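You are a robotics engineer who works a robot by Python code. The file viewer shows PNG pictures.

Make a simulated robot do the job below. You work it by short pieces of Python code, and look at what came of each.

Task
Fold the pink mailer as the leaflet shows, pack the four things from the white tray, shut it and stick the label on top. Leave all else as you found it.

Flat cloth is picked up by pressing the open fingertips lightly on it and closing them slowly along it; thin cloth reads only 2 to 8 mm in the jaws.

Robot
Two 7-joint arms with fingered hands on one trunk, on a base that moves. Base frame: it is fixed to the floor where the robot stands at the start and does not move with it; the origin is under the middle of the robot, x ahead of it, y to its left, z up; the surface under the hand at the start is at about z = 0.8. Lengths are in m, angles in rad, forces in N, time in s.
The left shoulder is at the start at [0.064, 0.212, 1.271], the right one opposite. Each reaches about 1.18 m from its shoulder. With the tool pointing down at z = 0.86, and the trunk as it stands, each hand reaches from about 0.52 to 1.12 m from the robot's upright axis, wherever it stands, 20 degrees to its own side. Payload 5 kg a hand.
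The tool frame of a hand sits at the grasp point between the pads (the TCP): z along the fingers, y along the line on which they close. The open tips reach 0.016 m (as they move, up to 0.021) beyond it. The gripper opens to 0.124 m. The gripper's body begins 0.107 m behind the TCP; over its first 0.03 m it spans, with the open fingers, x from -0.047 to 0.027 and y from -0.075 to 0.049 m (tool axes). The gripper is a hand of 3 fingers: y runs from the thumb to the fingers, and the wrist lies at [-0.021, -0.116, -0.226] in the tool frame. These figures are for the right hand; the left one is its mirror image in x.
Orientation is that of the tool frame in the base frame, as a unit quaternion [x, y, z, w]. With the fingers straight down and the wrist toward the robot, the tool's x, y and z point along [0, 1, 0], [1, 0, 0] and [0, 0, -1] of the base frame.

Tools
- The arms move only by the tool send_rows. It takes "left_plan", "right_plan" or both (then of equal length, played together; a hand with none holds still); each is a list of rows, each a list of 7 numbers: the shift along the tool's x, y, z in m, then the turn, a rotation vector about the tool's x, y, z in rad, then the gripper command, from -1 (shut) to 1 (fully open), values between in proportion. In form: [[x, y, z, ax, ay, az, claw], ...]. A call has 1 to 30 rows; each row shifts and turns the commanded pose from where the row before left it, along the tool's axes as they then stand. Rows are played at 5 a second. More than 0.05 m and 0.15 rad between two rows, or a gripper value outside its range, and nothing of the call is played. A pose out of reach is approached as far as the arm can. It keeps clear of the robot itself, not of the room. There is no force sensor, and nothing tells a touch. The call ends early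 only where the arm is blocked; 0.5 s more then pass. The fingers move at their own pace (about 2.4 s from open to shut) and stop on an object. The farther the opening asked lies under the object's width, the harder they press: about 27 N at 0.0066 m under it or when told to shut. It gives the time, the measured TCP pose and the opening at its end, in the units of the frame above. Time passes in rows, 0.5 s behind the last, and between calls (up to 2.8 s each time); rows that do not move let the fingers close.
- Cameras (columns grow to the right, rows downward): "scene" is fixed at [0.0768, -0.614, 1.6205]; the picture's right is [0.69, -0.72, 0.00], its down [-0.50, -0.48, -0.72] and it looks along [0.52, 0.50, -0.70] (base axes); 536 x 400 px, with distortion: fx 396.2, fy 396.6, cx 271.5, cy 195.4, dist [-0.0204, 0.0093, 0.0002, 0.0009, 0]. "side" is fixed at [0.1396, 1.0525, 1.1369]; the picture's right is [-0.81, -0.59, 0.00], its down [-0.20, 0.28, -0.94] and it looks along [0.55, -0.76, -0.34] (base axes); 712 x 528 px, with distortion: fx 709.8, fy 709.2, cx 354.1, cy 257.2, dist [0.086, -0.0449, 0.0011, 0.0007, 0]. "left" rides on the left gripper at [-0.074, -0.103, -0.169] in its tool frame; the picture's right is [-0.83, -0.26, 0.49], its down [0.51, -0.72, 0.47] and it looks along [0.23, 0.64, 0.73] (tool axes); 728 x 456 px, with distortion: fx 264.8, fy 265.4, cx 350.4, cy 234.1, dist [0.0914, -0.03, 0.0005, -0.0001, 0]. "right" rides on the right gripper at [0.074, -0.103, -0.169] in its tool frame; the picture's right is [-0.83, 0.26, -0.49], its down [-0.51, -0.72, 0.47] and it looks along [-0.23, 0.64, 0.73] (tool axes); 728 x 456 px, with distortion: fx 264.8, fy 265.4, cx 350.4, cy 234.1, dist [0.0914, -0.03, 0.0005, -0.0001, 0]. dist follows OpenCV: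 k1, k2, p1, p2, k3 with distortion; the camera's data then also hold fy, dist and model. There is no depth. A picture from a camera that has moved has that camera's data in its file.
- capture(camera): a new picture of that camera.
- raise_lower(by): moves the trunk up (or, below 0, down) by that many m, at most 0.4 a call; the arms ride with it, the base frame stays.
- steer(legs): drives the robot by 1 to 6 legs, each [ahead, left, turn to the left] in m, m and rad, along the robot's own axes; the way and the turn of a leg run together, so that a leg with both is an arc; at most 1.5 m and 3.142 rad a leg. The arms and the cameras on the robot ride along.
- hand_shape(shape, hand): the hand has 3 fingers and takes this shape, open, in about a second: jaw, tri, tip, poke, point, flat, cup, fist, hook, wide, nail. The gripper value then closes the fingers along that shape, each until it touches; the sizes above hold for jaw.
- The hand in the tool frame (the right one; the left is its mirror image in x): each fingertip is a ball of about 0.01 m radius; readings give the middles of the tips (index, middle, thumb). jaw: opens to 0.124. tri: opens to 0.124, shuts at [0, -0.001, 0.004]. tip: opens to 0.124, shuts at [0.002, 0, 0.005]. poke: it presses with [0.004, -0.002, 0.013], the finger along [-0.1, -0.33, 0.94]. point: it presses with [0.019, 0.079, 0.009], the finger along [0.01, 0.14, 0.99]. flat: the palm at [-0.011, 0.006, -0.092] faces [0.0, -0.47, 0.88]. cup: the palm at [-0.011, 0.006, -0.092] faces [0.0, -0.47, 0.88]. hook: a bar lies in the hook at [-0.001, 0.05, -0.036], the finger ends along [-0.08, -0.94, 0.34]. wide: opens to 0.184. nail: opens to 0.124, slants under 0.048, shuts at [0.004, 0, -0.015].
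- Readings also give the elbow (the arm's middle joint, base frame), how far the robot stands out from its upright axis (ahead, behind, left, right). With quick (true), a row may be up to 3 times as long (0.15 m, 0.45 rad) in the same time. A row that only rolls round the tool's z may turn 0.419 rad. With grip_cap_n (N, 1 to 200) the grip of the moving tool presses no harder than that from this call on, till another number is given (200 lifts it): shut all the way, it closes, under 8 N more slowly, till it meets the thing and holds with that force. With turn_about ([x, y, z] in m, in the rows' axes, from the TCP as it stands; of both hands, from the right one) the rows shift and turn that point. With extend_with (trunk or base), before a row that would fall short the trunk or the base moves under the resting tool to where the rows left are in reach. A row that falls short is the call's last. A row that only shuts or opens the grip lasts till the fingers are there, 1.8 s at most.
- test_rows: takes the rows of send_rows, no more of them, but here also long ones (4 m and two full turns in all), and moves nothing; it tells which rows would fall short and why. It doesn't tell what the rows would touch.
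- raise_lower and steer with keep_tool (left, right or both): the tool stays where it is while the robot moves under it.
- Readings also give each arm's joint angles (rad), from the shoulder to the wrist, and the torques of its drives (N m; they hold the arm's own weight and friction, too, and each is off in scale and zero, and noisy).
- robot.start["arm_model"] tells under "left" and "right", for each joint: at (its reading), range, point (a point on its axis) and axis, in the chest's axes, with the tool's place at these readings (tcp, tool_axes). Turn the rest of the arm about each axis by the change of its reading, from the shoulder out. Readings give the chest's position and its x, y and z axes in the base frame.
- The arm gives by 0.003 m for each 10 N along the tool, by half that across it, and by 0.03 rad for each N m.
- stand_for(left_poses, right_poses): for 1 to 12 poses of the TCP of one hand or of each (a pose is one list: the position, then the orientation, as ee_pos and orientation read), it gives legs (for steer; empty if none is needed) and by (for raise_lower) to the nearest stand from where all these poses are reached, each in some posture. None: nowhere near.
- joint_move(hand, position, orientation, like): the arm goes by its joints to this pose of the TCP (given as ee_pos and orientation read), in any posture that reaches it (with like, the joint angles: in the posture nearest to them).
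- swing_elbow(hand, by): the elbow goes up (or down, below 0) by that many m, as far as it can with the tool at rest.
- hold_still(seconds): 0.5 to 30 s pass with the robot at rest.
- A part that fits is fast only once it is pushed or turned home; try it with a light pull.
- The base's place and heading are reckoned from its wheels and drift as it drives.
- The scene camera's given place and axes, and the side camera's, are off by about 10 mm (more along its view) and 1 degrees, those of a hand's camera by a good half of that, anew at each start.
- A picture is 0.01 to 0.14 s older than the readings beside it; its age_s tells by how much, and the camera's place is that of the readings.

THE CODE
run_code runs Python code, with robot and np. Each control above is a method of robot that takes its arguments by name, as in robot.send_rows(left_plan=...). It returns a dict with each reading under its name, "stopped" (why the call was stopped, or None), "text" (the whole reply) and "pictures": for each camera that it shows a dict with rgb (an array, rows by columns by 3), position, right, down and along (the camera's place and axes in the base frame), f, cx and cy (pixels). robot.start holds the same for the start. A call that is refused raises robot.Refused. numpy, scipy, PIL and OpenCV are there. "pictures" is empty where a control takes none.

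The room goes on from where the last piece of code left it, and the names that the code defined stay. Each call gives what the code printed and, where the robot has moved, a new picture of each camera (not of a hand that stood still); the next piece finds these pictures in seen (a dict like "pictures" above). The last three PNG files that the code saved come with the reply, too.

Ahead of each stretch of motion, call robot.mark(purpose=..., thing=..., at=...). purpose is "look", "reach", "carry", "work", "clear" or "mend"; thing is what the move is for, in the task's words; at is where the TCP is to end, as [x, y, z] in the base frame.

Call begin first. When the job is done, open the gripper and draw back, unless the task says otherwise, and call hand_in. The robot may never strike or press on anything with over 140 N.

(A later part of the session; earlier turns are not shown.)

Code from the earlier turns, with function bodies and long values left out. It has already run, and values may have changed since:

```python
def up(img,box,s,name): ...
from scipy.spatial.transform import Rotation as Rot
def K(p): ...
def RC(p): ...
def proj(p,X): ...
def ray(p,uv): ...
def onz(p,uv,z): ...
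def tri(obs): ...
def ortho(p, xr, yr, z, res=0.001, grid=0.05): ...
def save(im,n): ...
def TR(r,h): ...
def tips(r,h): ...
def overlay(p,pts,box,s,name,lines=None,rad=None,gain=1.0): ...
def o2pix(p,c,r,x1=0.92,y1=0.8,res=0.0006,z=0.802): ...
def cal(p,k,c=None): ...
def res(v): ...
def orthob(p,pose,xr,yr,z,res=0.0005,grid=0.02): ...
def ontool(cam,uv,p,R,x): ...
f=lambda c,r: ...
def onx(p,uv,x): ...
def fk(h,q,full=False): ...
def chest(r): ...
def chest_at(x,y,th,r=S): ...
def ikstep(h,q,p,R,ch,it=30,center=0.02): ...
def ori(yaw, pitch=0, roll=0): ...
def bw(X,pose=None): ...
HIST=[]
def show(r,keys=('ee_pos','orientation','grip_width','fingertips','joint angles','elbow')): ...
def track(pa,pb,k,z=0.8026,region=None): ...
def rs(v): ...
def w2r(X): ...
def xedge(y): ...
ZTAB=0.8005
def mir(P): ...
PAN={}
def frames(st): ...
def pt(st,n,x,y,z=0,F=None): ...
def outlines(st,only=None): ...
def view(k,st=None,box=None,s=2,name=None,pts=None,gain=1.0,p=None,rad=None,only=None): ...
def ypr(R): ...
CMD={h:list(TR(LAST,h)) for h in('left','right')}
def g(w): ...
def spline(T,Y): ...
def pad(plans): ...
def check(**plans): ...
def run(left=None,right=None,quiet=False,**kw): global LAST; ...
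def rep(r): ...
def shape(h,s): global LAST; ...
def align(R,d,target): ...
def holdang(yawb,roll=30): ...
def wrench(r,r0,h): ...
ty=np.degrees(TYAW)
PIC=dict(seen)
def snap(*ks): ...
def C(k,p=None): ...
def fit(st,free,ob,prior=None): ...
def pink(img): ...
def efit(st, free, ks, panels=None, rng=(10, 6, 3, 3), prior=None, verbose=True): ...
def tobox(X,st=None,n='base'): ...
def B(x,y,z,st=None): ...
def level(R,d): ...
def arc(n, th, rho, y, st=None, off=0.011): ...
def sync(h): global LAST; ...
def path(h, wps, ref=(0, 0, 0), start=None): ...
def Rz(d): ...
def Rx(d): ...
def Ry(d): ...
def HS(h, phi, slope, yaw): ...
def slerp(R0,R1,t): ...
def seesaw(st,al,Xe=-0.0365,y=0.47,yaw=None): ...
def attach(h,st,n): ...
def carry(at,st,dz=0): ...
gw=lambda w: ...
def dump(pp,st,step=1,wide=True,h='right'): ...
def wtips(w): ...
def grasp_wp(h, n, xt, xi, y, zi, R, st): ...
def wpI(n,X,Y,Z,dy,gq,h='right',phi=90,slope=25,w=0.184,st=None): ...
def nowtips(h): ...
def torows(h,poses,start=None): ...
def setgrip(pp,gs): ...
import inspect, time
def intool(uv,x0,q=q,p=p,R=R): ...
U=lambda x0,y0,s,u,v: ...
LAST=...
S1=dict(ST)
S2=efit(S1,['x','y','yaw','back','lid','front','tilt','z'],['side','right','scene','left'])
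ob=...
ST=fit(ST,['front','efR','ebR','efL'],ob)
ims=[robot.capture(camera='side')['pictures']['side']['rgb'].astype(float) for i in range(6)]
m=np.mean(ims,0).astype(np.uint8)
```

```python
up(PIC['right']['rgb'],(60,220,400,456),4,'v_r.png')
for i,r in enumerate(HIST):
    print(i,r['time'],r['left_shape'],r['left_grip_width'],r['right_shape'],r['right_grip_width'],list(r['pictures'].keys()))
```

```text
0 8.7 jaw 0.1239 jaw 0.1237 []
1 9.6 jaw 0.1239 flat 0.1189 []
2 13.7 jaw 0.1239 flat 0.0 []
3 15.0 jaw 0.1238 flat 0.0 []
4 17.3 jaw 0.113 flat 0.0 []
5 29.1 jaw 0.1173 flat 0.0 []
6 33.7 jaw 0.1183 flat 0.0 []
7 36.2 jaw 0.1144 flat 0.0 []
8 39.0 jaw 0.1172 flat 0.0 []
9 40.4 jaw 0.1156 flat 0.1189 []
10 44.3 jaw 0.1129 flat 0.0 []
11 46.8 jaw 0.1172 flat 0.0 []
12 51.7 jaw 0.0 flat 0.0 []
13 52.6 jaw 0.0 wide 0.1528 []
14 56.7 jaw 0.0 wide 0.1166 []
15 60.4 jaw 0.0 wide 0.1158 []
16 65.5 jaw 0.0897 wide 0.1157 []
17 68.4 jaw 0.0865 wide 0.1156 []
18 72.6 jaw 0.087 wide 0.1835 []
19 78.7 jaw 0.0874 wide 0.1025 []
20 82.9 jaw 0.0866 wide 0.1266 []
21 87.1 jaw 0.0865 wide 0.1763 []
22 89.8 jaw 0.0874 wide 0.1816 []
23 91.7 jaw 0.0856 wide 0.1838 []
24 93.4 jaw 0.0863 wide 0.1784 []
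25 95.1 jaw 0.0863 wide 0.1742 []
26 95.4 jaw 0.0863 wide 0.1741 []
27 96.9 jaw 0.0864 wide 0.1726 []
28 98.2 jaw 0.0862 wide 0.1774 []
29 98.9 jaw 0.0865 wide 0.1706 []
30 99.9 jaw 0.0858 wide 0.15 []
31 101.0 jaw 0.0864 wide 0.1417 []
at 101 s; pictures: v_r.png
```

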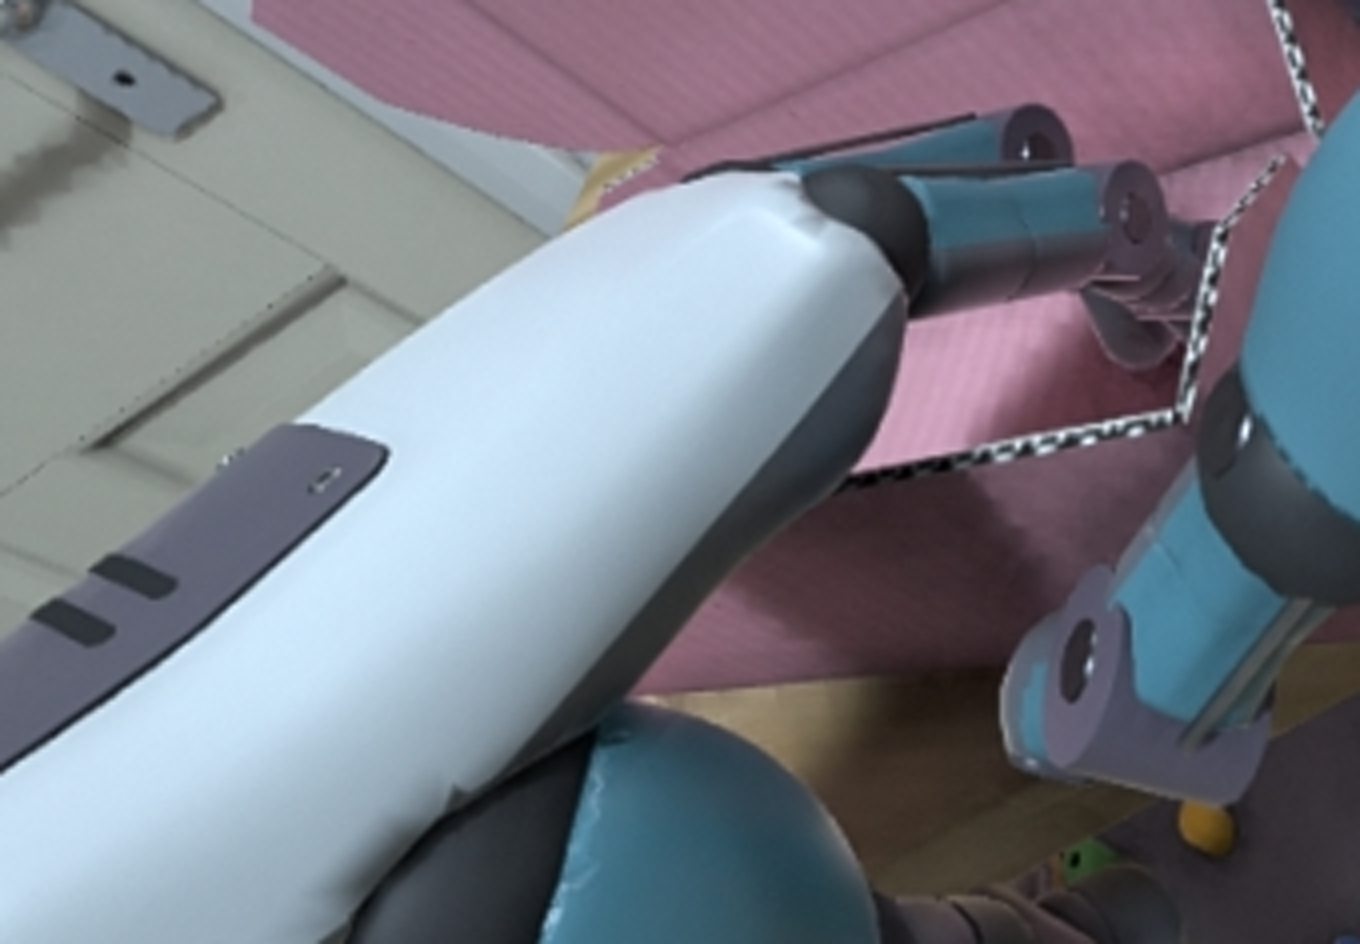

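```python
pl,Rl=TR(LAST,'left'); q=C('right')
for nm,uv,x0 in [('idx pip',U(60,220,4,1130,218),-0.019),('mid pip',U(60,220,4,1035,155),0.006),('idx mcp',U(60,220,4,850,240),-0.009),('idx tip',U(60,220,4,1135,325),0.016),('cmc',U(60,220,4,500,870),0.0),('back plate',U(60,220,4,330,478),0.0)]:
    print(nm,intool(uv,x0,q,pl,Rl))
X,e=tri([(C('right'),U(60,220,4,1130,218)),(C('left'),U(150,0,3,512,570))]); print((X-pl)@Rl,e)
X,e=tri([(C('right'),U(60,220,4,1130,218)),(C('side'),U(60,40,3,990,657))]); print((X-pl)@Rl,e)
print('side: mid pip',intool(U(60,40,3,984,657),0.026,C('side'),pl,Rl),'thumb ip',intool(U(60,40,3,1168,950),0.011,C('side'),pl,Rl),'thumb mcp',intool(U(60,40,3,1222,845),0.0,C('side'),pl,Rl))
```

```text
idx pip [-0.019   0.0582 -0.0431]
mid pip [ 0.006   0.0732 -0.0459]
idx mcp [-0.009   0.0394 -0.0935]
idx tip [0.016  0.0519 0.0038]
cmc [ 0.     -0.0337 -0.1092]
back plate [ 0.      0.001  -0.1402]
[-0.02170207  0.0568562  -0.04515607] [1.0147165584407039, 1.0268155495988907]
[ 0.00998182  0.07974916 -0.02411203] [15.959969701143505, 12.82040999002973]
side: mid pip [ 0.026   0.0739 -0.0461] thumb ip [ 0.011  -0.0535 -0.0223] thumb mcp [ 0.     -0.0511 -0.063 ]
at 101 s; pictures: none, as the robot has not moved
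```

```python
HW=[0,0.086,0.124,0.184]
HJ={'i':[[(0.030,-0.042),(0.020,-0.016),(0.010,0.005)],[(0.058,-0.044),(0.056,-0.017),(0.053,0.005)],[(0.066,-0.045),(0.068,-0.018),(0.071,0.004)],[(0.085,-0.064),(0.095,-0.04),(0.1016,-0.019)]],
    'm':[[(0.046,-0.036),(0.027,-0.012),(0.010,0.005)],[(0.0735,-0.046),(0.064,-0.017),(0.053,0.005)],[(0.081,-0.05),(0.078,-0.019),(0.0726,0.0047)],[(0.098,-0.072),(0.103,-0.042),(0.102,-0.019)]],
    't':[[(-0.035,-0.058),(-0.023,-0.02),(-0.011,0.004)],[(-0.047,-0.058),(-0.052,-0.021),(-0.053,0.004)],[(-0.048,-0.055),(-0.0645,-0.02),(-0.072,0.002)],[(-0.0607,-0.072),(-0.081,-0.034),(-0.103,-0.019)]]}
def balls(h,w,body=True):
    P=[];Rr=[];N=[]
    def seg(a,b,ra,rb,n,nm):
        for t in np.linspace(0,1,n): P.append(np.array(a)*(1-t)+np.array(b)*t); Rr.append(ra*(1-t)+rb*t); N.append(nm)
    for d,x,root,rs in(('i',0.009,(0.040,-0.093),(0.012,0.0105,0.01,0.01)),('m',-0.016,(0.040,-0.095),(0.012,0.0105,0.01,0.01)),('t',0.0,(-0.034,-0.109),(0.019,0.0145,0.0115,0.01))):
        A=np.array(HJ[d]); J=[np.array([x,*root])]+[np.array([x,np.interp(w,HW,A[:,k,0]),np.interp(w,HW,A[:,k,1])]) for k in range(3)]
        for k in range(3): seg(J[k],J[k+1],rs[k],rs[k+1],(8,7,6)[k],d+str(k))
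    if body:
        for x in(0.011,-0.005,-0.021): seg((x,0.030,-0.099),(x,-0.05,-0.150),0.016,0.02,9,'palm')
        seg((-0.015,-0.06,-0.17),(-0.021,-0.116,-0.226),0.035,0.055,4,'wrist')
        seg((0.074,-0.103,-0.169),(0.03,-0.08,-0.17),0.022,0.012,4,'cam')
    P=np.array(P)
    if h=='left': P=P*[-1,1,1]
    return P,np.array(Rr),np.array(N)
def pdist(X,st,n,F=None):
    # distance of points to the panel n, and their place in its frame
    Rn,tn=(F or frames(st))[n]; L=(X-tn)@Rn; ol=np.array(PAN[n][3]); a=ol; b=np.roll(ol,-1,0); d=b-a
    t=np.clip(((L[:,None,:2]-a)*d).sum(2)/(d*d).sum(1),0,1); e=np.linalg.norm(L[:,None,:2]-(a+t[...,None]*d),axis=2).min(1)
    x,y=L[:,0:1],L[:,1:2]; ins=(((a[:,1]>y)!=(b[:,1]>y))&(x<a[:,0]+(y-a[:,1])*d[:,0]/np.where(d[:,1]==0,1e-12,d[:,1]))).sum(1)%2==1
    return np.hypot(np.where(ins,0,e),L[:,2])-0.001,L,np.where(ins,e,-e)
def clear(h,p,R,w,st,names,table=True):
    P,Rr,N=balls(h,w); X=p+P@R.T; F=frames(st); out={}
    for n in names:
        d=pdist(X,st,n,F)[0]-Rr; i=d.argmin(); out[n]=(round(float(d[i]),4),str(N[i]))
    if table:
        dx=np.maximum(xedge(X[:,1])-X[:,0],0); dz=np.maximum(np.maximum(X[:,2]-ZTAB,ZTAB-0.035-X[:,2]),0); d=np.hypot(dx,dz)-Rr; i=d.argmin(); out['table']=(round(float(d[i]),4),str(N[i]))
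    return out
def pushed(h,p,R,w,st,n,a0,a1=179,step=1.0):
    # least angle from a0 on at which the panel is clear of the hand
    P,Rr,N=balls(h,w,False); X=p+P@R.T; s=dict(st); last=None
    for a in np.arange(a0,a1+1e-9,step*np.sign(a1-a0)):
        s[n]=a; d,L,e=pdist(X,s,n); d=d-Rr; i=d.argmin()
        if d[i]>0: return a,last
        last=(str(N[i]),np.round(L[i,:2],3).tolist(),round(float(e[i]),3))
    return a1,last
# check on the present right grasp
p,R=TR(LAST,'right'); print(clear('right',p,R,0.1417,ST,['front','back','efR','ebR','dustR','sideR','innerR']))
SG=dict(ST); SG.update(x=0.469,y=0.37,yaw=-1.0,front=91,back=92,lid=-1,efL=0,ebL=0)
def HL(slope,dy,roll=0,st=None,h='left'):
    R=HS(h,90,slope,(st or SG)['yaw']+dy); return Rot.from_rotvec(R[:,2]*np.radians(roll)).as_matrix()@R
for (X,Y,Z,sl,dy,ro,w) in [(-0.005,0.07,0.045,25,0,0,0.04),(-0.005,0.07,0.05,45,0,0,0.04),(0,0.07,0.05,50,10,0,0.05)]:
    R=HL(sl,dy,ro); p=B(X,Y,Z,SG)
    print(pushed('left',p,R,w,SG,'efL',100),pushed('left',p,R,w,SG,'ebL',100),clear('left',p,R,w,SG,['front','back','lid','dustL','sideL']))
```

```text
{'front': (-0.0071, 't1'), 'back': (-0.0015, 'i1'), 'efR': (-0.0071, 't1'), 'ebR': (-0.0015, 'i1'), 'dustR': (0.0085, 'i0'), 'sideR': (0.0169, 'm2'), 'innerR': (0.0415, 'palm'), 'table': (0.0131, 'm2')}
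(np.float64(161.0), ('t2', [-0.105, 0.149], 0.013)) (179, ('m1', [0.107, 0.1], -0.005)) {'front': (0.0029, 't1'), 'back': (-0.0014, 'm1'), 'lid': (0.0111, 'i0'), 'dustL': (0.0101, 'i0'), 'sideL': (0.0292, 'm1'), 'table': (0.0184, 'm2')}
(np.float64(164.0), ('t1', [-0.126, 0.129], 0.005)) (179, ('m0', [0.128, 0.099], -0.005)) {'front': (0.003, 't1'), 'back': (-0.0038, 'm0'), 'lid': (0.0041, 'm0'), 'dustL': (-0.0008, 'm0'), 'sideL': (0.0348, 'm2'), 'table': (0.0252, 'm2')}
(np.float64(100.0), None) (np.float64(163.0), ('i2', [0.114, 0.148], 0.009)) {'front': (0.0026, 't1'), 'back': (0.0002, 'm1'), 'lid': (0.0053, 'i0'), 'dustL': (-0.0005, 'm0'), 'sideL': (0.031, 'm2'), 'table': (0.0259, 'm2')}
at 101 s; pictures: none, as the robot has not moved
```

```python
from scipy.optimize import differential_evolution, minimize
def earang(Xb,Rr,sg,margin=0.007):
    # Xb: ball centres in the box frame (left end); sg=+1 back ear, -1 front ear. Angle to which the balls push it (contact at least `margin` inside its outline)
    u=0.060-sg*Xb[:,0]; v=Xb[:,1]-0.1045; d=np.hypot(u,v); a=np.degrees(np.arctan2(u,v))%360; a=np.where(a>270,a-360,a)
    r=Rr+0.001; e=np.sqrt(np.maximum(d*d-r*r,1e-8)); ang=a+np.degrees(np.arctan2(r,e))
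    top=np.interp(e,[0,0.0335,0.0575],[0.072,0.070,0.056]); ok=(e<0.0575-margin)&(Xb[:,2]<top-margin)&(Xb[:,2]>0.01)
    if not ok.any(): return -10,0
    i=np.where(ok,ang,-99).argmax(); return ang[i],e[i]
def ev(v,st=SG):
    X,Y,Z,sl,dy,ro,w=v; R=HL(sl,dy,ro,st); p=B(X,Y,Z,st); P,Rr,N=balls('left',w); Xw=p+P@R.T; Xb=tobox(Xw,st)
    c=clear('left',p,R,w,st,['front','back','lid','dustL','sideL','innerL'],False)
    return earang(Xb,Rr,-1),earang(Xb,Rr,1),c
def cost(v):
    f,b,c=ev(v); m=min(x[0] for x in c.values())
    return -min(f[0],b[0],166)+3000*max(0,0.005-m)+500*max(0,0.025-min(f[1],b[1]))+0.03*abs(v[5])+0.03*abs(v[4])+0.02*abs(v[3]-30)
t0=time.time()
for wb in[(0.0,0.02),(0.025,0.04),(0.045,0.07)]:
    s=differential_evolution(cost,[(-0.03,0.02),(0.04,0.1),(0.02,0.06),(15,70),(-15,25),(-35,35),wb],maxiter=25,popsize=8,seed=1,tol=1e-4,polish=False)
    print(np.round(s.x,3).tolist(),round(s.fun,1),ev(s.x),time.time()-t0)
```

```text
[-0.019, 0.047, 0.03, 25.003, -13.072, 15.039, 0.013] -165.1 ((np.float64(166.52444849852353), np.float64(0.049427285100539994)), (np.float64(167.50006402550454), np.float64(0.038504035334393186)), {'front': (0.0053, 't1'), 'back': (0.0051, 'm0'), 'lid': (0.0127, 'm0'), 'dustL': (0.0112, 'm0'), 'sideL': (0.0268, 't1'), 'innerL': (0.0283, 'wrist')}) 12.881620645523071
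[-0.012, 0.045, 0.036, 17.011, -10.163, -15.36, 0.027] -165.0 ((np.float64(168.38210094641605), np.float64(0.041172802443140276)), (np.float64(168.68857100370715), np.float64(0.02581233310186222)), {'front': (0.0053, 't0'), 'back': (0.0057, 'm0'), 'lid': (0.0155, 'i0'), 'dustL': (0.0131, 'palm'), 'sideL': (0.0148, 'm0'), 'innerL': (0.0382, 'palm')}) 25.920730113983154
[0.003, 0.07, 0.033, 54.71, 14.942, -13.212, 0.054] -160.3 ((np.float64(165.307662779612), np.float64(0.04495605672957857)), (np.float64(164.025382068354), np.float64(0.03162508373025243)), {'front': (0.0042, 't1'), 'back': (0.005, 'i1'), 'lid': (0.0094, 'i0'), 'dustL': (0.0071, 'i0'), 'sideL': (0.0085, 'm2'), 'innerL': (0.0624, 'm0')}) 39.4475257396698
at 101 s; pictures: none, as the robot has not moved
```

```python
SG=dict(ST); SG.update(x=0.466,y=0.37,yaw=-1.0,front=91,back=92,lid=-1,efL=0,ebL=0)
def blend(a,b,t):
    s=dict(a)
    for k in b: s[k]=a.get(k,0)*(1-t)+b[k]*t
    return s
sm=lambda t:(lambda u:u*u*(3-2*u))(float(np.clip(t,0,1)))
AT=attach('right',ST,'base')
N=17
sts=[blend(ST,SG,sm((i+1-4)/11)) for i in range(N)]
pr=[carry(AT,s)+(gw(0.136),) for s in sts]
Rpre=HL(25,-3,0); ppre=B(-0.008,0.195,0.068,SG)
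p0,R0_=CMD['left']
pl_=path('left',[(1,p0+[0,0,0.002],R0_,g(0.086)),(3,p0+[-0.004,0.012,0.095],R0_,g(0.086)),(3,[0.435,0.515,0.935],slerp(R0_,Rpre,0.28),g(0.1)),(5,[0.425,0.585,0.92],slerp(R0_,Rpre,0.75),1),(5,ppre,Rpre,1)])
ALLP=['front','back','lid','tuck','dustL','dustR','efL','ebL','efR','ebR','sideL','innerL']
for i,((p,R,gq),s,(p2,R2_,_)) in enumerate(zip(pl_,sts,pr)):
    c=clear('left',p,R,(gq+1)/2*0.124,s,ALLP); k=min(c,key=lambda k:c[k][0])
    A,ra,_=balls('left',(gq+1)/2*0.124); Bb,rb,_=balls('right',0.14); d=np.linalg.norm((p+A@R.T)[:,None]-(p2+Bb@R2_.T),axis=2)-ra[:,None]-rb
    print(i,np.round(p,3),k,c[k],'hands',round(d.min(),3))
check(left=pl_,right=pr)
print(clear('left',ppre,Rpre,0.184,SG,ALLP))
```

```text
0 [0.465 0.458 0.798] table (-0.0028, 'i2') hands 0.008
1 [0.464 0.46  0.819] table (0.0137, 't2') hands 0.009
2 [0.463 0.464 0.859] front (0.0296, 't2') hands 0.011
3 [0.461 0.47  0.891] front (0.0329, 't2') hands 0.031
4 [0.454 0.481 0.911] front (0.048, 't2') hands 0.056
5 [0.443 0.498 0.928] front (0.0606, 'm2') hands 0.087
6 [0.435 0.515 0.935] front (0.061, 'm2') hands 0.115
7 [0.432 0.532 0.934] front (0.0583, 'm2') hands 0.141
8 [0.429 0.55  0.932] front (0.0557, 'm2') hands 0.17
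9 [0.427 0.567 0.929] efL (0.0591, 'm2') hands 0.202
10 [0.425 0.58  0.925] dustL (0.056, 'm2') hands 0.232
11 [0.425 0.585 0.92 ] dustL (0.0488, 'i2') hands 0.254
12 [0.428 0.583 0.912] dustL (0.0383, 'i2') hands 0.263
13 [0.437 0.579 0.9  ] dustL (0.0314, 'i2') hands 0.263
14 [0.447 0.573 0.887] ebL (0.0322, 'm2') hands 0.257
15 [0.456 0.568 0.875] ebL (0.0235, 'm2') hands 0.25
16 [0.461 0.565 0.868] ebL (0.018, 'i2') hands 0.246
left rows 17 max step 0.040 turn 0.136 ik err 0.0000 margin 0.29 elbow [-0.07  0.84  0.88] q [ 0.44  0.62 -0.02  1.82  1.6  -0.94  0.28]
right rows 17 max step 0.018 turn 0.053 ik err 0.0000 margin 0.50 elbow [-0.02 -0.19  0.93] q [ 0.63  0.8  -0.7   1.99  0.61 -0.36  1.42]
every row is in reach
left fingertips at the last pose, as now bent (base frame): [[0.513, 0.554, 0.874], [0.514, 0.564, 0.852], [0.409, 0.566, 0.866]]
right fingertips at the last pose, as now bent (base frame): [[0.541, 0.284, 0.846], [0.533, 0.281, 0.821], [0.378, 0.305, 0.837]]
{'front': (0.1126, 't2'), 'back': (0.0942, 'i2'), 'lid': (0.1008, 'i2'), 'tuck': (0.1494, 'i2'), 'dustL': (0.0584, 'i2'), 'dustR': (0.2912, 'i2'), 'efL': (0.0645, 't2'), 'ebL': (0.0498, 'i2'), 'efR': (0.3149, 't2'), 'ebR': (0.2988, 'i2'), 'sideL': (0.0653, 'm2'), 'innerL': (0.0601, 'm2'), 'table': (0.0515, 'm2')}
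at 101 s; pictures: scene, side
```

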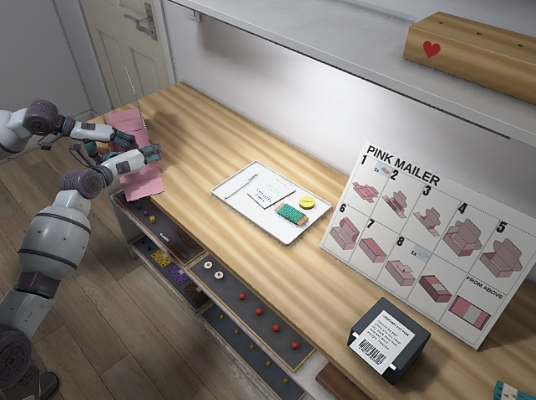

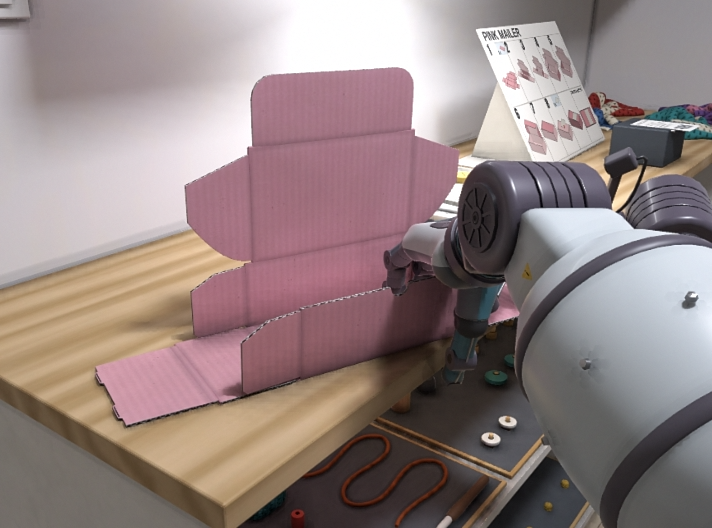

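```python
robot.mark(purpose='reach',thing='pink mailer: left ears',at=[float(v) for v in ppre])
r=run(left=pl_,right=pr)
r=shape('left','wide')
snap()
S1=efit(SG,['x','y','yaw','back','lid','tilt','roll','z'],['side','right','scene','left'])
print(np.round(tobox(nowtips('right'),S1),3),np.round(tobox(nowtips('left'),S1),3))
view('right',S1,s=2,name='v_r.png'); view('left',S1,s=2,name='v_l.png');
```

```text
t 105.7 chest [-0.134, 0.3468, 1.2799]
left jaw pos [0.4595 0.5649 0.8673] ypr [ -4.   -0.2 -65.2] dev mm [-1.9 -0.2 -1.2] deg [-0.15  0.12 -0.2 ] w 0.1178
   tips [[-0.0084, 0.0704, 0.0036], [0.0148, 0.0705, 0.0052], [0.0002, -0.072, 0.0017]] world [[0.5292, 0.553, 0.8733], [0.5299, 0.5612, 0.8516], [0.3876, 0.5687, 0.8665]]
   q [0.433, 0.574, 0.028, 1.822, 1.564, -1.002, 0.278] tau [20.53, 24.56, 10.66, 13.62, 1.49, 1.26, -0.06] elbow [-0.0749, 0.8191, 0.868]
right wide pos [0.4593 0.2961 0.8352] ypr [-7.8  0.6 65.1] dev mm [ 1.7  0.4 -0.6] deg [ 0.02 -0.27  0.02] w 0.136
   tips [[0.0089, 0.0798, -0.0019], [-0.0154, 0.0713, 0.0049], [0.0001, -0.0779, -0.0014]] world [[0.5385, 0.2865, 0.8444], [0.5296, 0.2837, 0.8195], [0.382, 0.3062, 0.8355]]
   q [0.665, 0.824, -0.754, 1.991, 0.525, -0.333, 1.534] tau [19.99, 11.93, 9.35, 12.44, -0.09, 2.39, -0.52] elbow [-0.0112, -0.1995, 0.942]
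{'x': 0.4584, 'y': 0.3909, 'yaw': -4.3072, 'back': 76.218, 'lid': -1.0036, 'tilt': -0.1511, 'roll': -0.2904, 'z': 0.0013} n 1052 med 0.73 {'si:base': 34, 'si:front': 35, 'si:lid': 3, 'si:tuck': 47, 'si:ebL': 3, 'si:efL': 3, 'si:dustL': 28, 'si:sideL': 7, 'si:ebR': 9, 'si:efR': 12, 'si:dustR': 29, 'si:sideR': 12, 'si:innerR': 17, 'ri:base': 26, 'ri:front': 35, 'ri:back': 7, 'ri:lid': 2, 'ri:tuck': 33, 'ri:ebL': 16, 'ri:efL': 19, 'ri:dustL': 28, 'ri:sideL': 15, 'ri:spineL': 3, 'ri:innerL': 34, 'ri:ebR': 9, 'ri:dustR': 29, 'ri:sideR': 12, 'ri:spineR': 1, 'ri:innerR': 4, 'sc:base': 22, 'sc:front': 27, 'sc:back': 6, 'sc:lid': 6, 'sc:tuck': 48, 'sc:ebL': 10, 'sc:efL': 20, 'sc:dustL': 25, 'sc:sideL': 13, 'sc:spineL': 3, 'sc:innerL': 37, 'sc:ebR': 6, 'sc:efR': 2, 'sc:dustR': 29, 'sc:sideR': 5, 'sc:spineR': 1, 'sc:innerR': 30, 'le:base': 36, 'le:front': 39, 'le:back': 1, 'le:lid': 4, 'le:tuck': 47, 'le:ebL': 17, 'le:efL': 4, 'le:dustL': 28, 'le:sideL': 2, 'le:innerL': 16, 'le:ebR': 8, 'le:efR': 8, 'le:dustR': 29, 'le:sideR': 5, 'le:innerR': 6}
[[ 0.086 -0.098  0.041]
 [ 0.077 -0.101  0.017]
 [-0.073 -0.091  0.033]] [[ 0.09   0.187  0.083]
 [ 0.089  0.196  0.059]
 [-0.112  0.19   0.075]]
at 107 s; pictures: scene, right, left, side, v_r.png, v_l.png
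```

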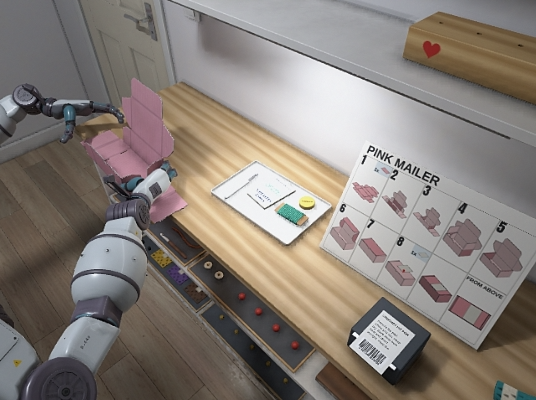

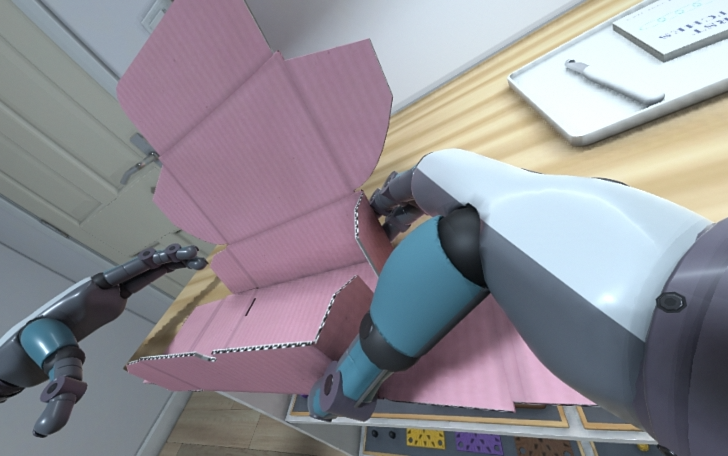

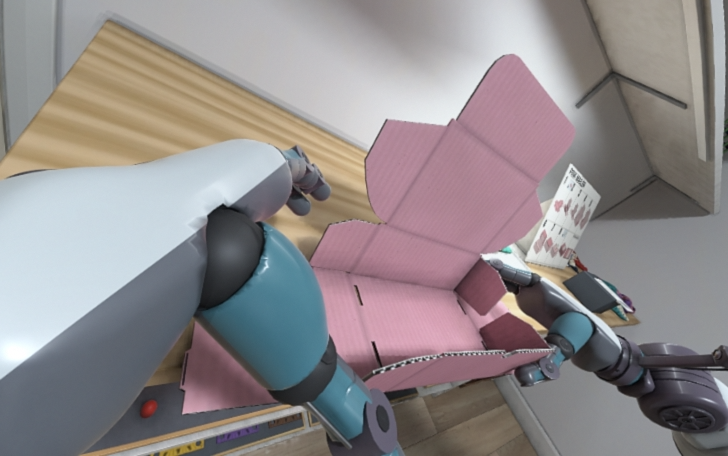

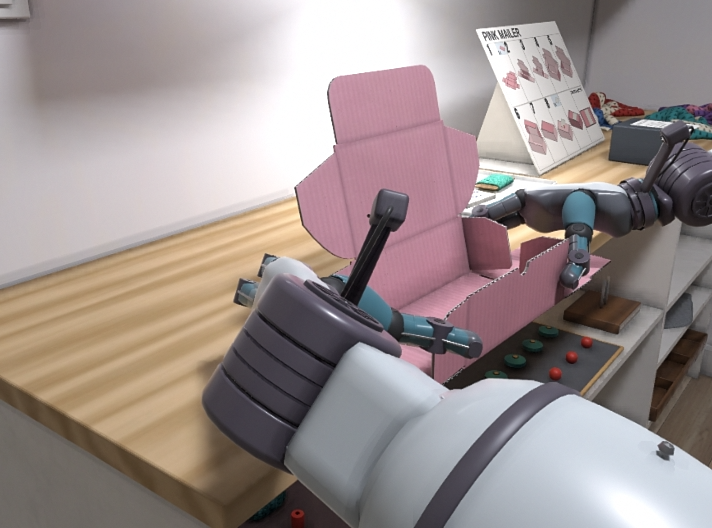

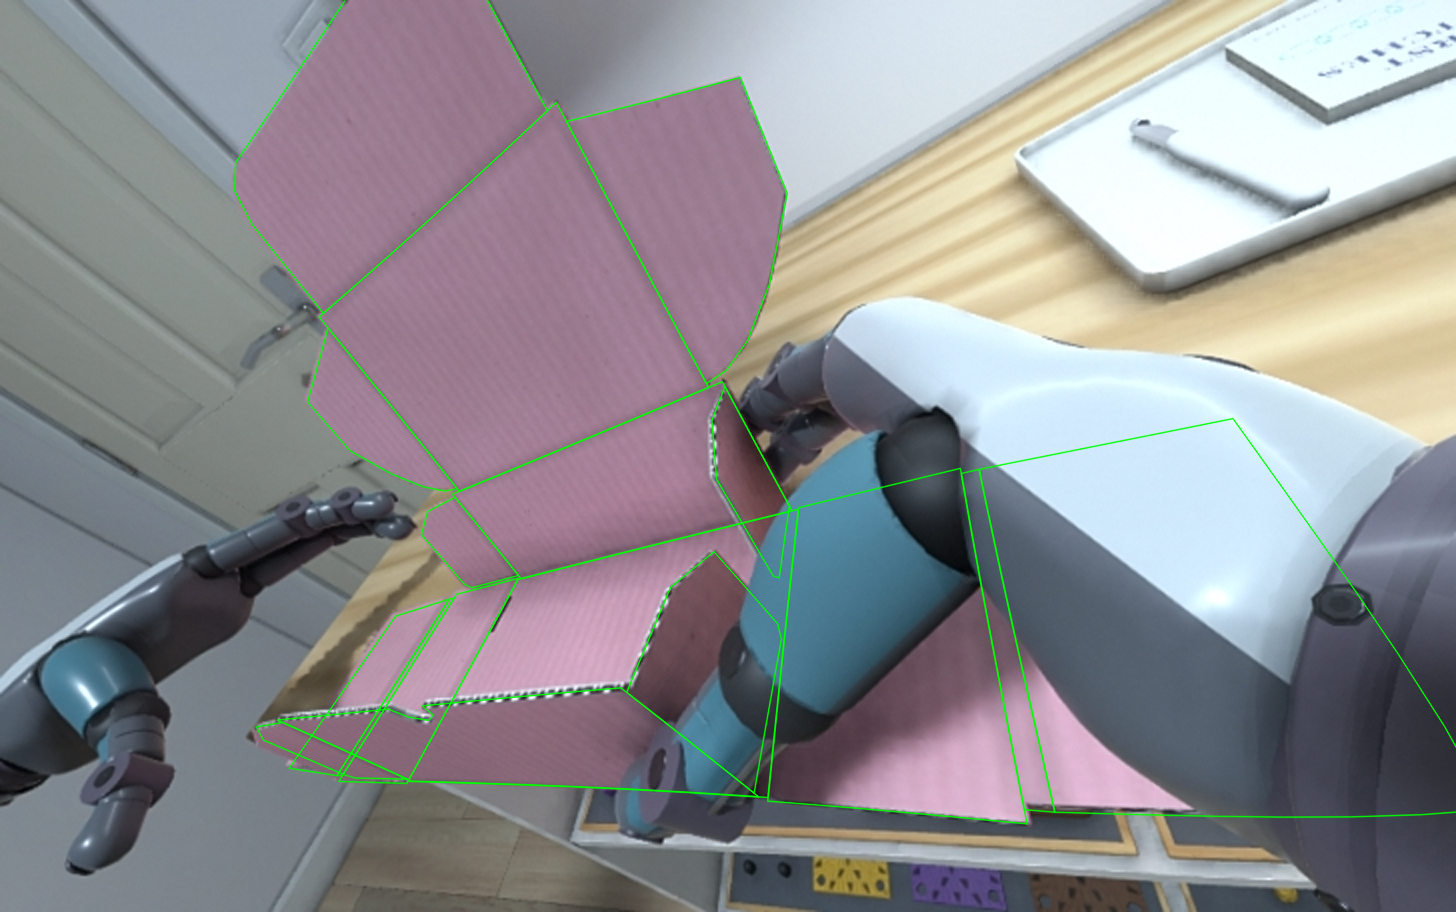

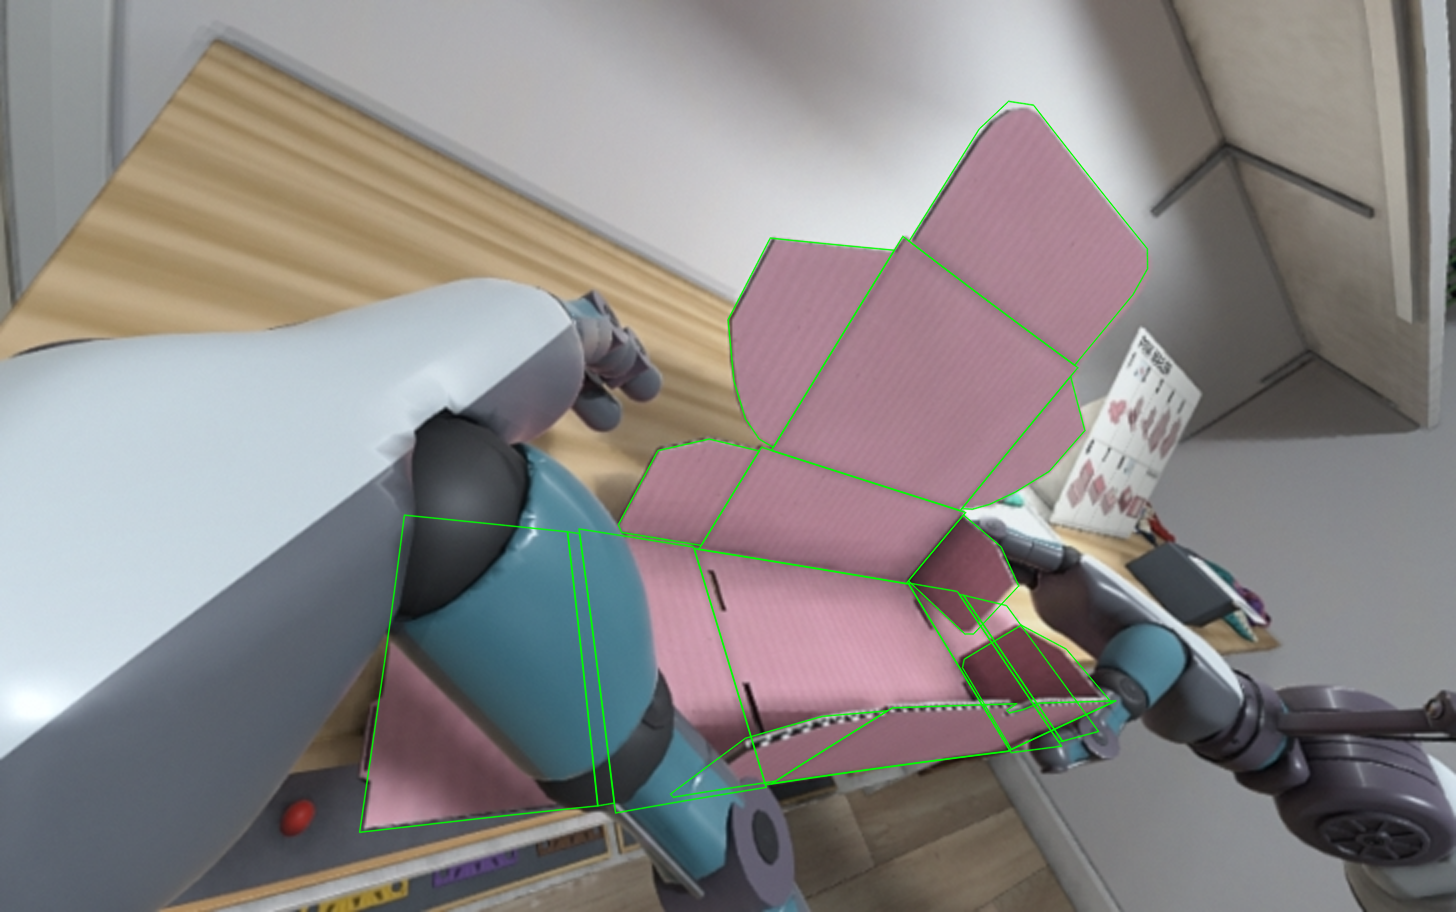

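```python
ST=dict(S1); ST.update(tilt=0,roll=0,z=0)
p0,R0_=CMD['right']; ey=B(0,1,0)-B(0,0,0)
robot.mark(purpose='mend',thing='pink mailer: back wall',at=[float(v) for v in p0])
r=run(right=[(p0+0.001*ey,R0_,gw(0.124)),(p0+0.002*ey,R0_,gw(0.124))]+[(p0+0.002*ey,R0_,gw(0.124))]*5)
snap()
S1=dict(ST); S1['back']=88
S1=efit(S1,['x','y','yaw','back','lid','tilt','roll','z'],['side','right','scene','left'])
print(np.round(tobox(nowtips('right'),S1),3),np.round(tobox(nowtips('left'),S1),3))
view('right',S1,s=2,name='v_r.png'); view('left',S1,s=2,name='v_l.png');
```

```text
t 108.7 chest [-0.1341, 0.3469, 1.2799]
left wide pos [0.4595 0.5649 0.8674] ypr [ -4.   -0.2 -65.2] dev mm [-1.9 -0.2 -1.1] deg [-0.15  0.12 -0.2 ] w 0.1836
   tips [[-0.0097, 0.101, -0.0184], [0.0158, 0.1017, -0.018], [0.0004, -0.1031, -0.0192]] world [[0.5612, 0.5701, 0.8837], [0.5626, 0.5804, 0.8604], [0.358, 0.59, 0.8753]]
   q [0.433, 0.574, 0.028, 1.822, 1.562, -1.002, 0.278] tau [19.9, 24.88, 10.76, 14.1, 1.49, 1.21, -0.26] elbow [-0.0749, 0.8191, 0.868]
right wide pos [0.4579 0.2993 0.8354] ypr [-7.7  0.8 65.1] dev mm [ 0.2  1.6 -0.4] deg [ 0.08 -0.34 -0.02] w 0.1244
   tips [[0.0083, 0.0716, 0.003], [-0.0157, 0.0677, 0.0049], [-0.0002, -0.0758, 0.0003]] world [[0.5296, 0.295, 0.8421], [0.5247, 0.2873, 0.8195], [0.3829, 0.3105, 0.8347]]
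   q [0.663, 0.819, -0.754, 1.991, 0.522, -0.335, 1.532] tau [20.11, 12.65, 9.49, 11.4, -0.15, 2.42, -0.63] elbow [-0.0106, -0.198, 0.9445]
{'x': 0.465, 'y': 0.3948, 'yaw': -5.8236, 'back': 92.8741, 'lid': 0.3338, 'tilt': -0.7074, 'roll': 0.1577, 'z': -0.0} n 1013 med 0.79 {'si:base': 30, 'si:front': 30, 'si:back': 1, 'si:lid': 4, 'si:tuck': 47, 'si:ebL': 2, 'si:efL': 3, 'si:dustL': 28, 'si:sideL': 6, 'si:ebR': 7, 'si:efR': 11, 'si:dustR': 29, 'si:sideR': 12, 'si:innerR': 16, 'ri:base': 26, 'ri:front': 33, 'ri:back': 4, 'ri:lid': 2, 'ri:tuck': 35, 'ri:ebL': 15, 'ri:efL': 22, 'ri:dustL': 29, 'ri:sideL': 14, 'ri:spineL': 3, 'ri:innerL': 34, 'ri:ebR': 6, 'ri:dustR': 28, 'ri:sideR': 12, 'ri:spineR': 1, 'ri:innerR': 5, 'sc:base': 25, 'sc:front': 30, 'sc:back': 4, 'sc:lid': 11, 'sc:tuck': 38, 'sc:ebL': 3, 'sc:efL': 22, 'sc:dustL': 15, 'sc:sideL': 14, 'sc:spineL': 2, 'sc:innerL': 35, 'sc:ebR': 4, 'sc:efR': 2, 'sc:dustR': 29, 'sc:sideR': 6, 'sc:spineR': 1, 'sc:innerR': 28, 'le:base': 36, 'le:front': 38, 'le:back': 1, 'le:lid': 4, 'le:tuck': 47, 'le:ebL': 16, 'le:efL': 5, 'le:dustL': 28, 'le:sideL': 4, 'le:innerL': 12, 'le:ebR': 7, 'le:efR': 10, 'le:dustR': 30, 'le:sideR': 7, 'le:innerR': 4}
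[[ 0.074 -0.095  0.042]
 [ 0.07  -0.102  0.019]
 [-0.073 -0.093  0.033]] [[ 0.078  0.186  0.083]
 [ 0.08   0.196  0.06 ]
 [-0.125  0.184  0.073]]
at 109 s; pictures: scene, right, side, v_r.png, v_l.png
```

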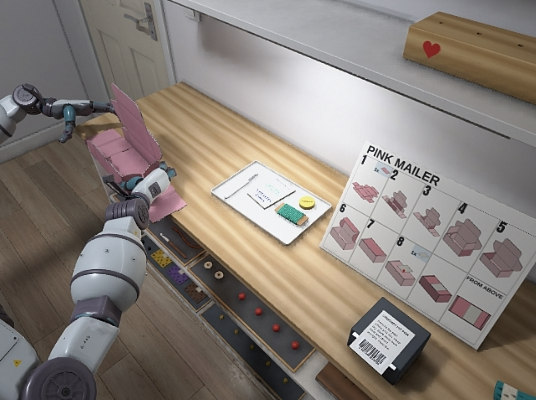

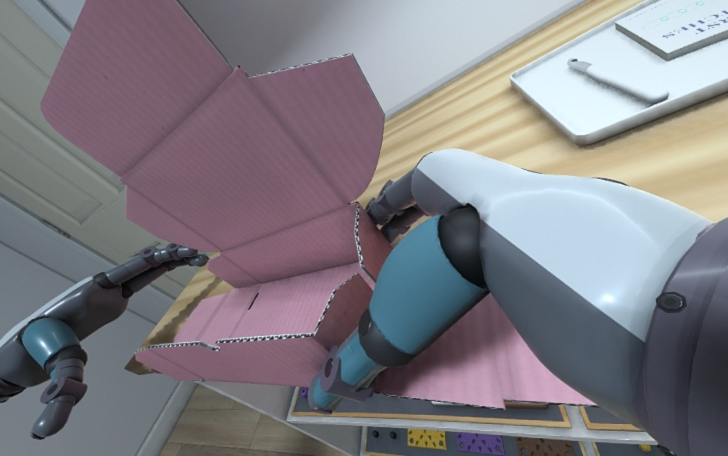

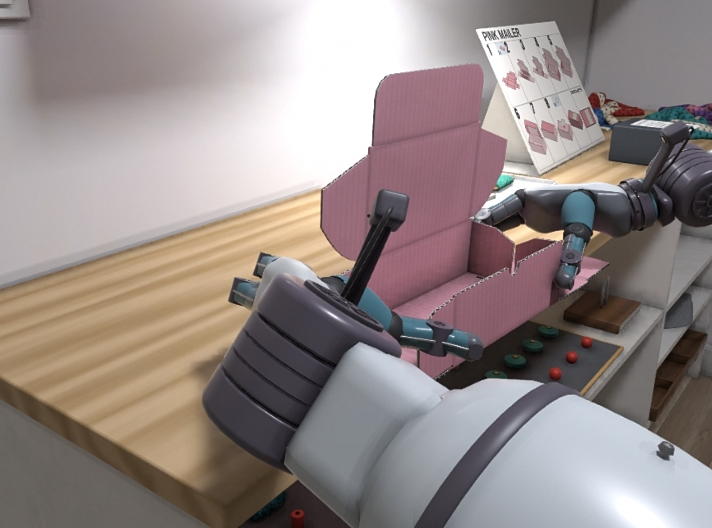

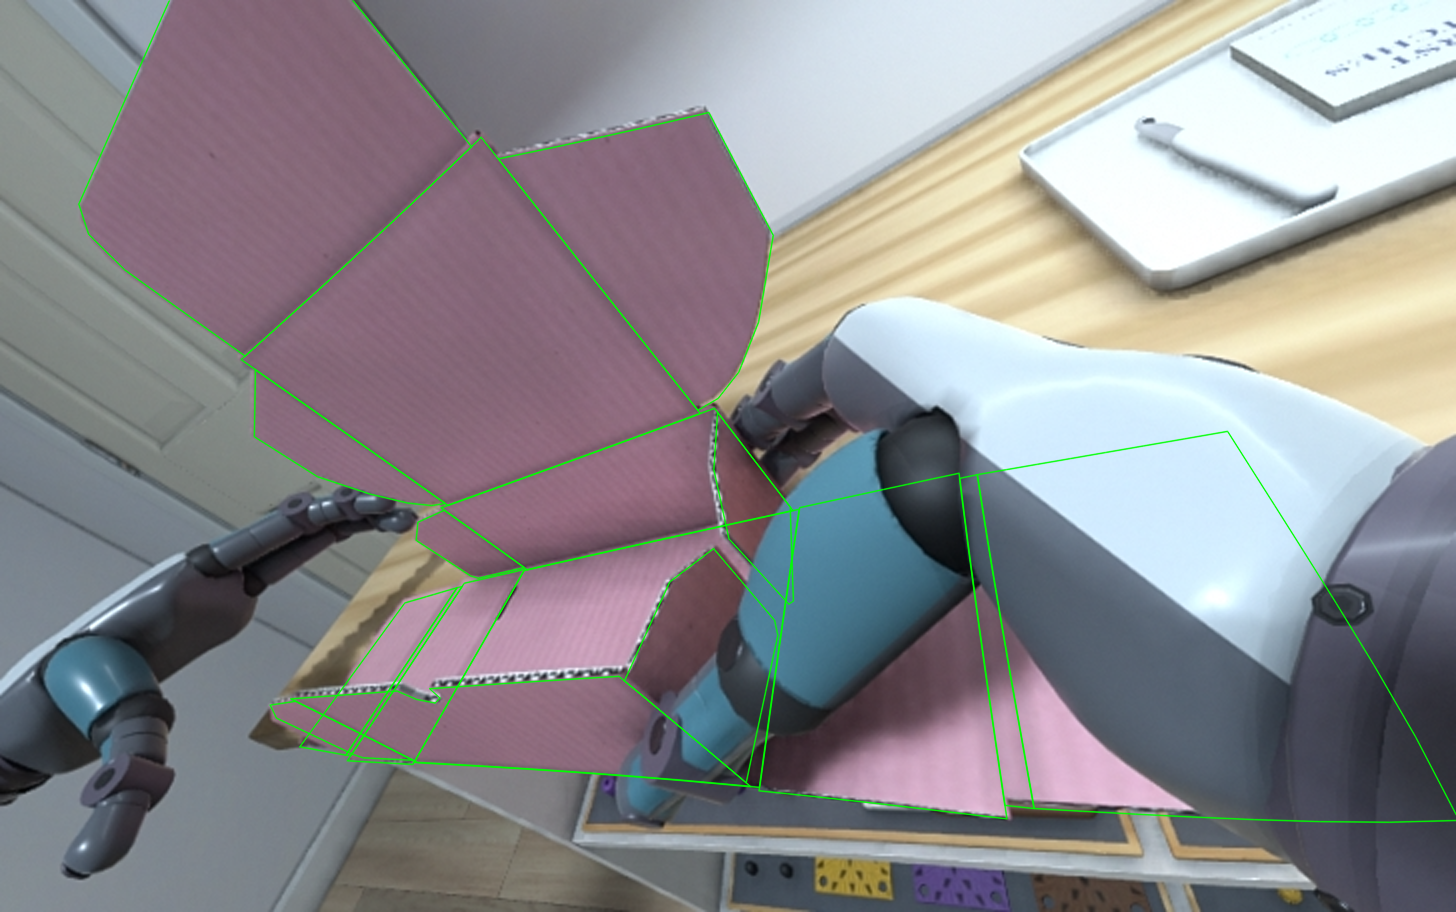

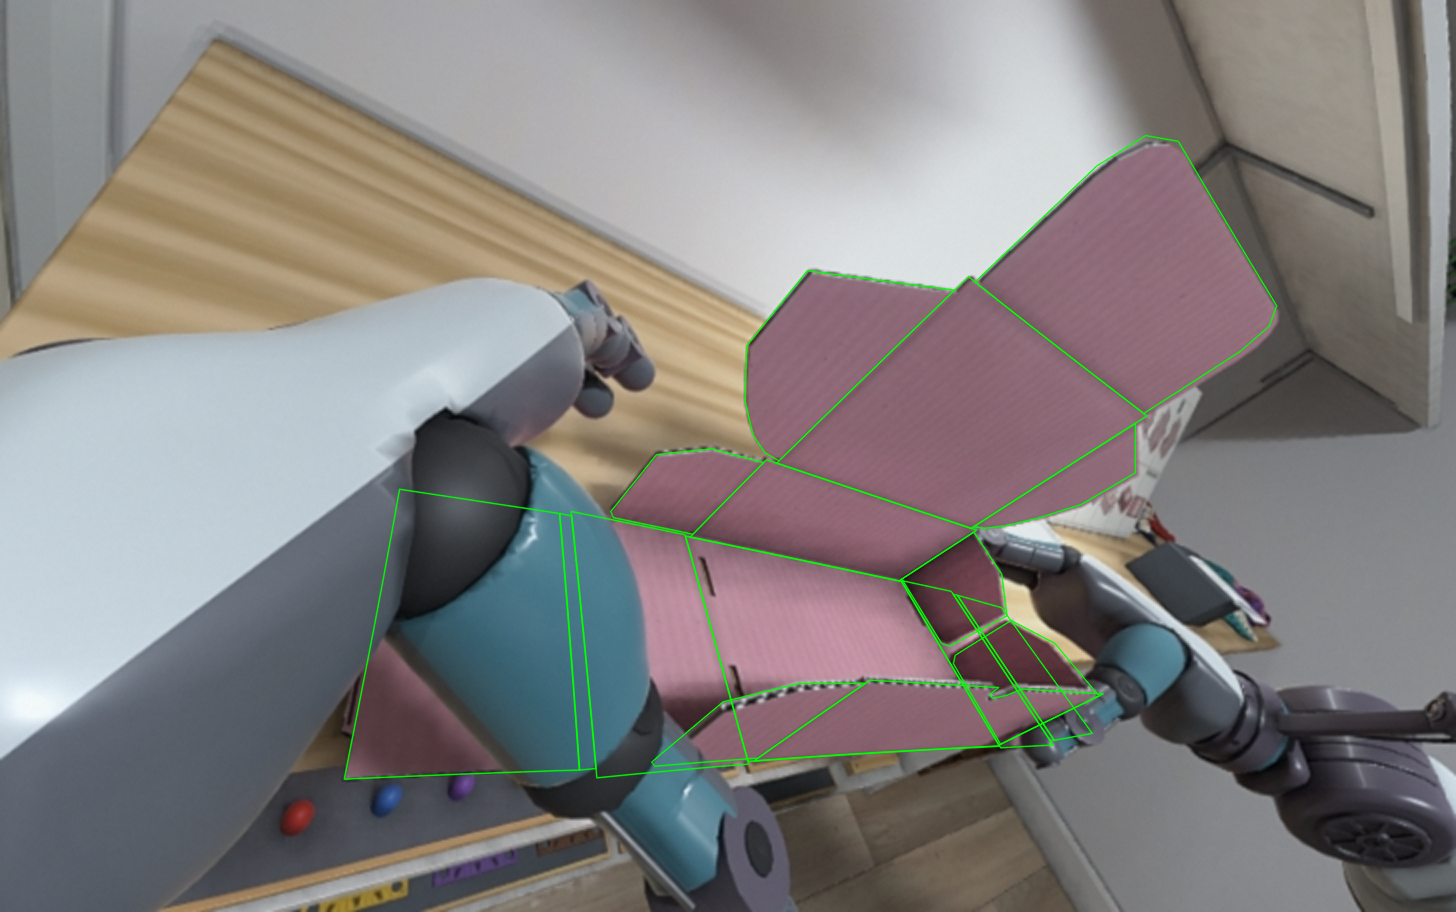

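```python
ST=dict(S1); ST.update(tilt=0,roll=0,z=0,back=92.3,front=91,efL=-4,ebL=-1); SG=dict(ST)
def ev2(v): return ev(v,SG)
def cost(v):
    f,b,c=ev2(list(v)+[0.027]); m=min(x[0] for x in c.values())
    return -min(f[0],b[0],167)+3000*max(0,0.005-m)+500*max(0,0.03-min(f[1],b[1]))+0.05*abs(v[5])+0.05*abs(v[4])+0.05*abs(v[3]-25)
s=differential_evolution(cost,[(-0.03,0.01),(0.04,0.08),(0.032,0.045),(15,40),(-15,10),(-20,20)],maxiter=30,popsize=8,seed=2,tol=1e-4,polish=False)
print(np.round(s.x,3).tolist(),round(s.fun,1),ev2(list(s.x)+[0.027])); VE=s.x
a,b=-4,-1
for w in(0.184,0.16,0.14,0.12,0.09,0.06,0.04,0.027):
    R=HL(25,0,0,SG); p=B(-0.005,0.129,0.037,SG)
    fa=pushed('left',p,R,w,SG,'efL',a); fb=pushed('left',p,R,w,SG,'ebL',b); a,b=fa[0],fb[0]
    print(w,fa,fb,clear('left',p,R,w,SG,['back','dustL','sideL'],False))
```

```text
[-0.019, 0.058, 0.032, 30.746, -13.124, 19.985] -162.7 ((np.float64(169.31678465482065), np.float64(0.043449182801028004)), (np.float64(170.13524914898667), np.float64(0.030964615731428634)), {'front': (0.0042, 't1'), 'back': (0.0042, 'm0'), 'lid': (0.006, 'm0'), 'dustL': (0.0052, 'm0'), 'sideL': (0.0253, 't1'), 'innerL': (0.0457, 'wrist')})
0.184 (np.float64(-4.0), None) (np.float64(-1.0), None) {'back': (0.0421, 'i2'), 'dustL': (0.0423, 'i2'), 'sideL': (0.0346, 'm2')}
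0.16 (np.float64(1.0), ('t1', [-0.117, 0.171], -0.009)) (np.float64(-1.0), None) {'back': (0.0276, 'i2'), 'dustL': (0.0337, 'i2'), 'sideL': (0.0234, 'm2')}
0.14 (np.float64(9.0), ('t1', [-0.115, 0.165], -0.003)) (np.float64(3.0), ('i1', [0.121, 0.158], -0.002)) {'back': (0.0159, 'i2'), 'dustL': (0.029, 'i2'), 'sideL': (0.0149, 'm2')}
0.12 (np.float64(15.0), ('t1', [-0.116, 0.167], -0.005)) (np.float64(25.0), ('i2', [0.104, 0.118], 0.014)) {'back': (0.0065, 'i2'), 'dustL': (0.0262, 'i2'), 'sideL': (0.009, 'm2')}
0.09 (np.float64(34.0), ('t2', [-0.096, 0.123], 0.018)) (np.float64(67.0), ('i2', [0.104, 0.12], 0.016)) {'back': (0.008, 'i2'), 'dustL': (0.0266, 'i2'), 'sideL': (0.0086, 'm2')}
0.06 (np.float64(62.0), ('t2', [-0.096, 0.128], 0.024)) (np.float64(79.0), ('i2', [0.105, 0.132], 0.025)) {'back': (0.0186, 'i2'), 'dustL': (0.0306, 'i1'), 'sideL': (0.0086, 'm2')}
0.04 (np.float64(71.0), ('t2', [-0.097, 0.135], 0.027)) (np.float64(82.0), ('i2', [0.105, 0.141], 0.02)) {'back': (0.0273, 'i2'), 'dustL': (0.0345, 'i1'), 'sideL': (0.0086, 'm2')}
0.027 (np.float64(74.0), ('t2', [-0.097, 0.141], 0.021)) (np.float64(83.0), ('i2', [0.105, 0.148], 0.014)) {'back': (0.0333, 'i2'), 'dustL': (0.0373, 'i1'), 'sideL': (0.0086, 'm2')}
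at 109 s; pictures: none, as the robot has not moved
```

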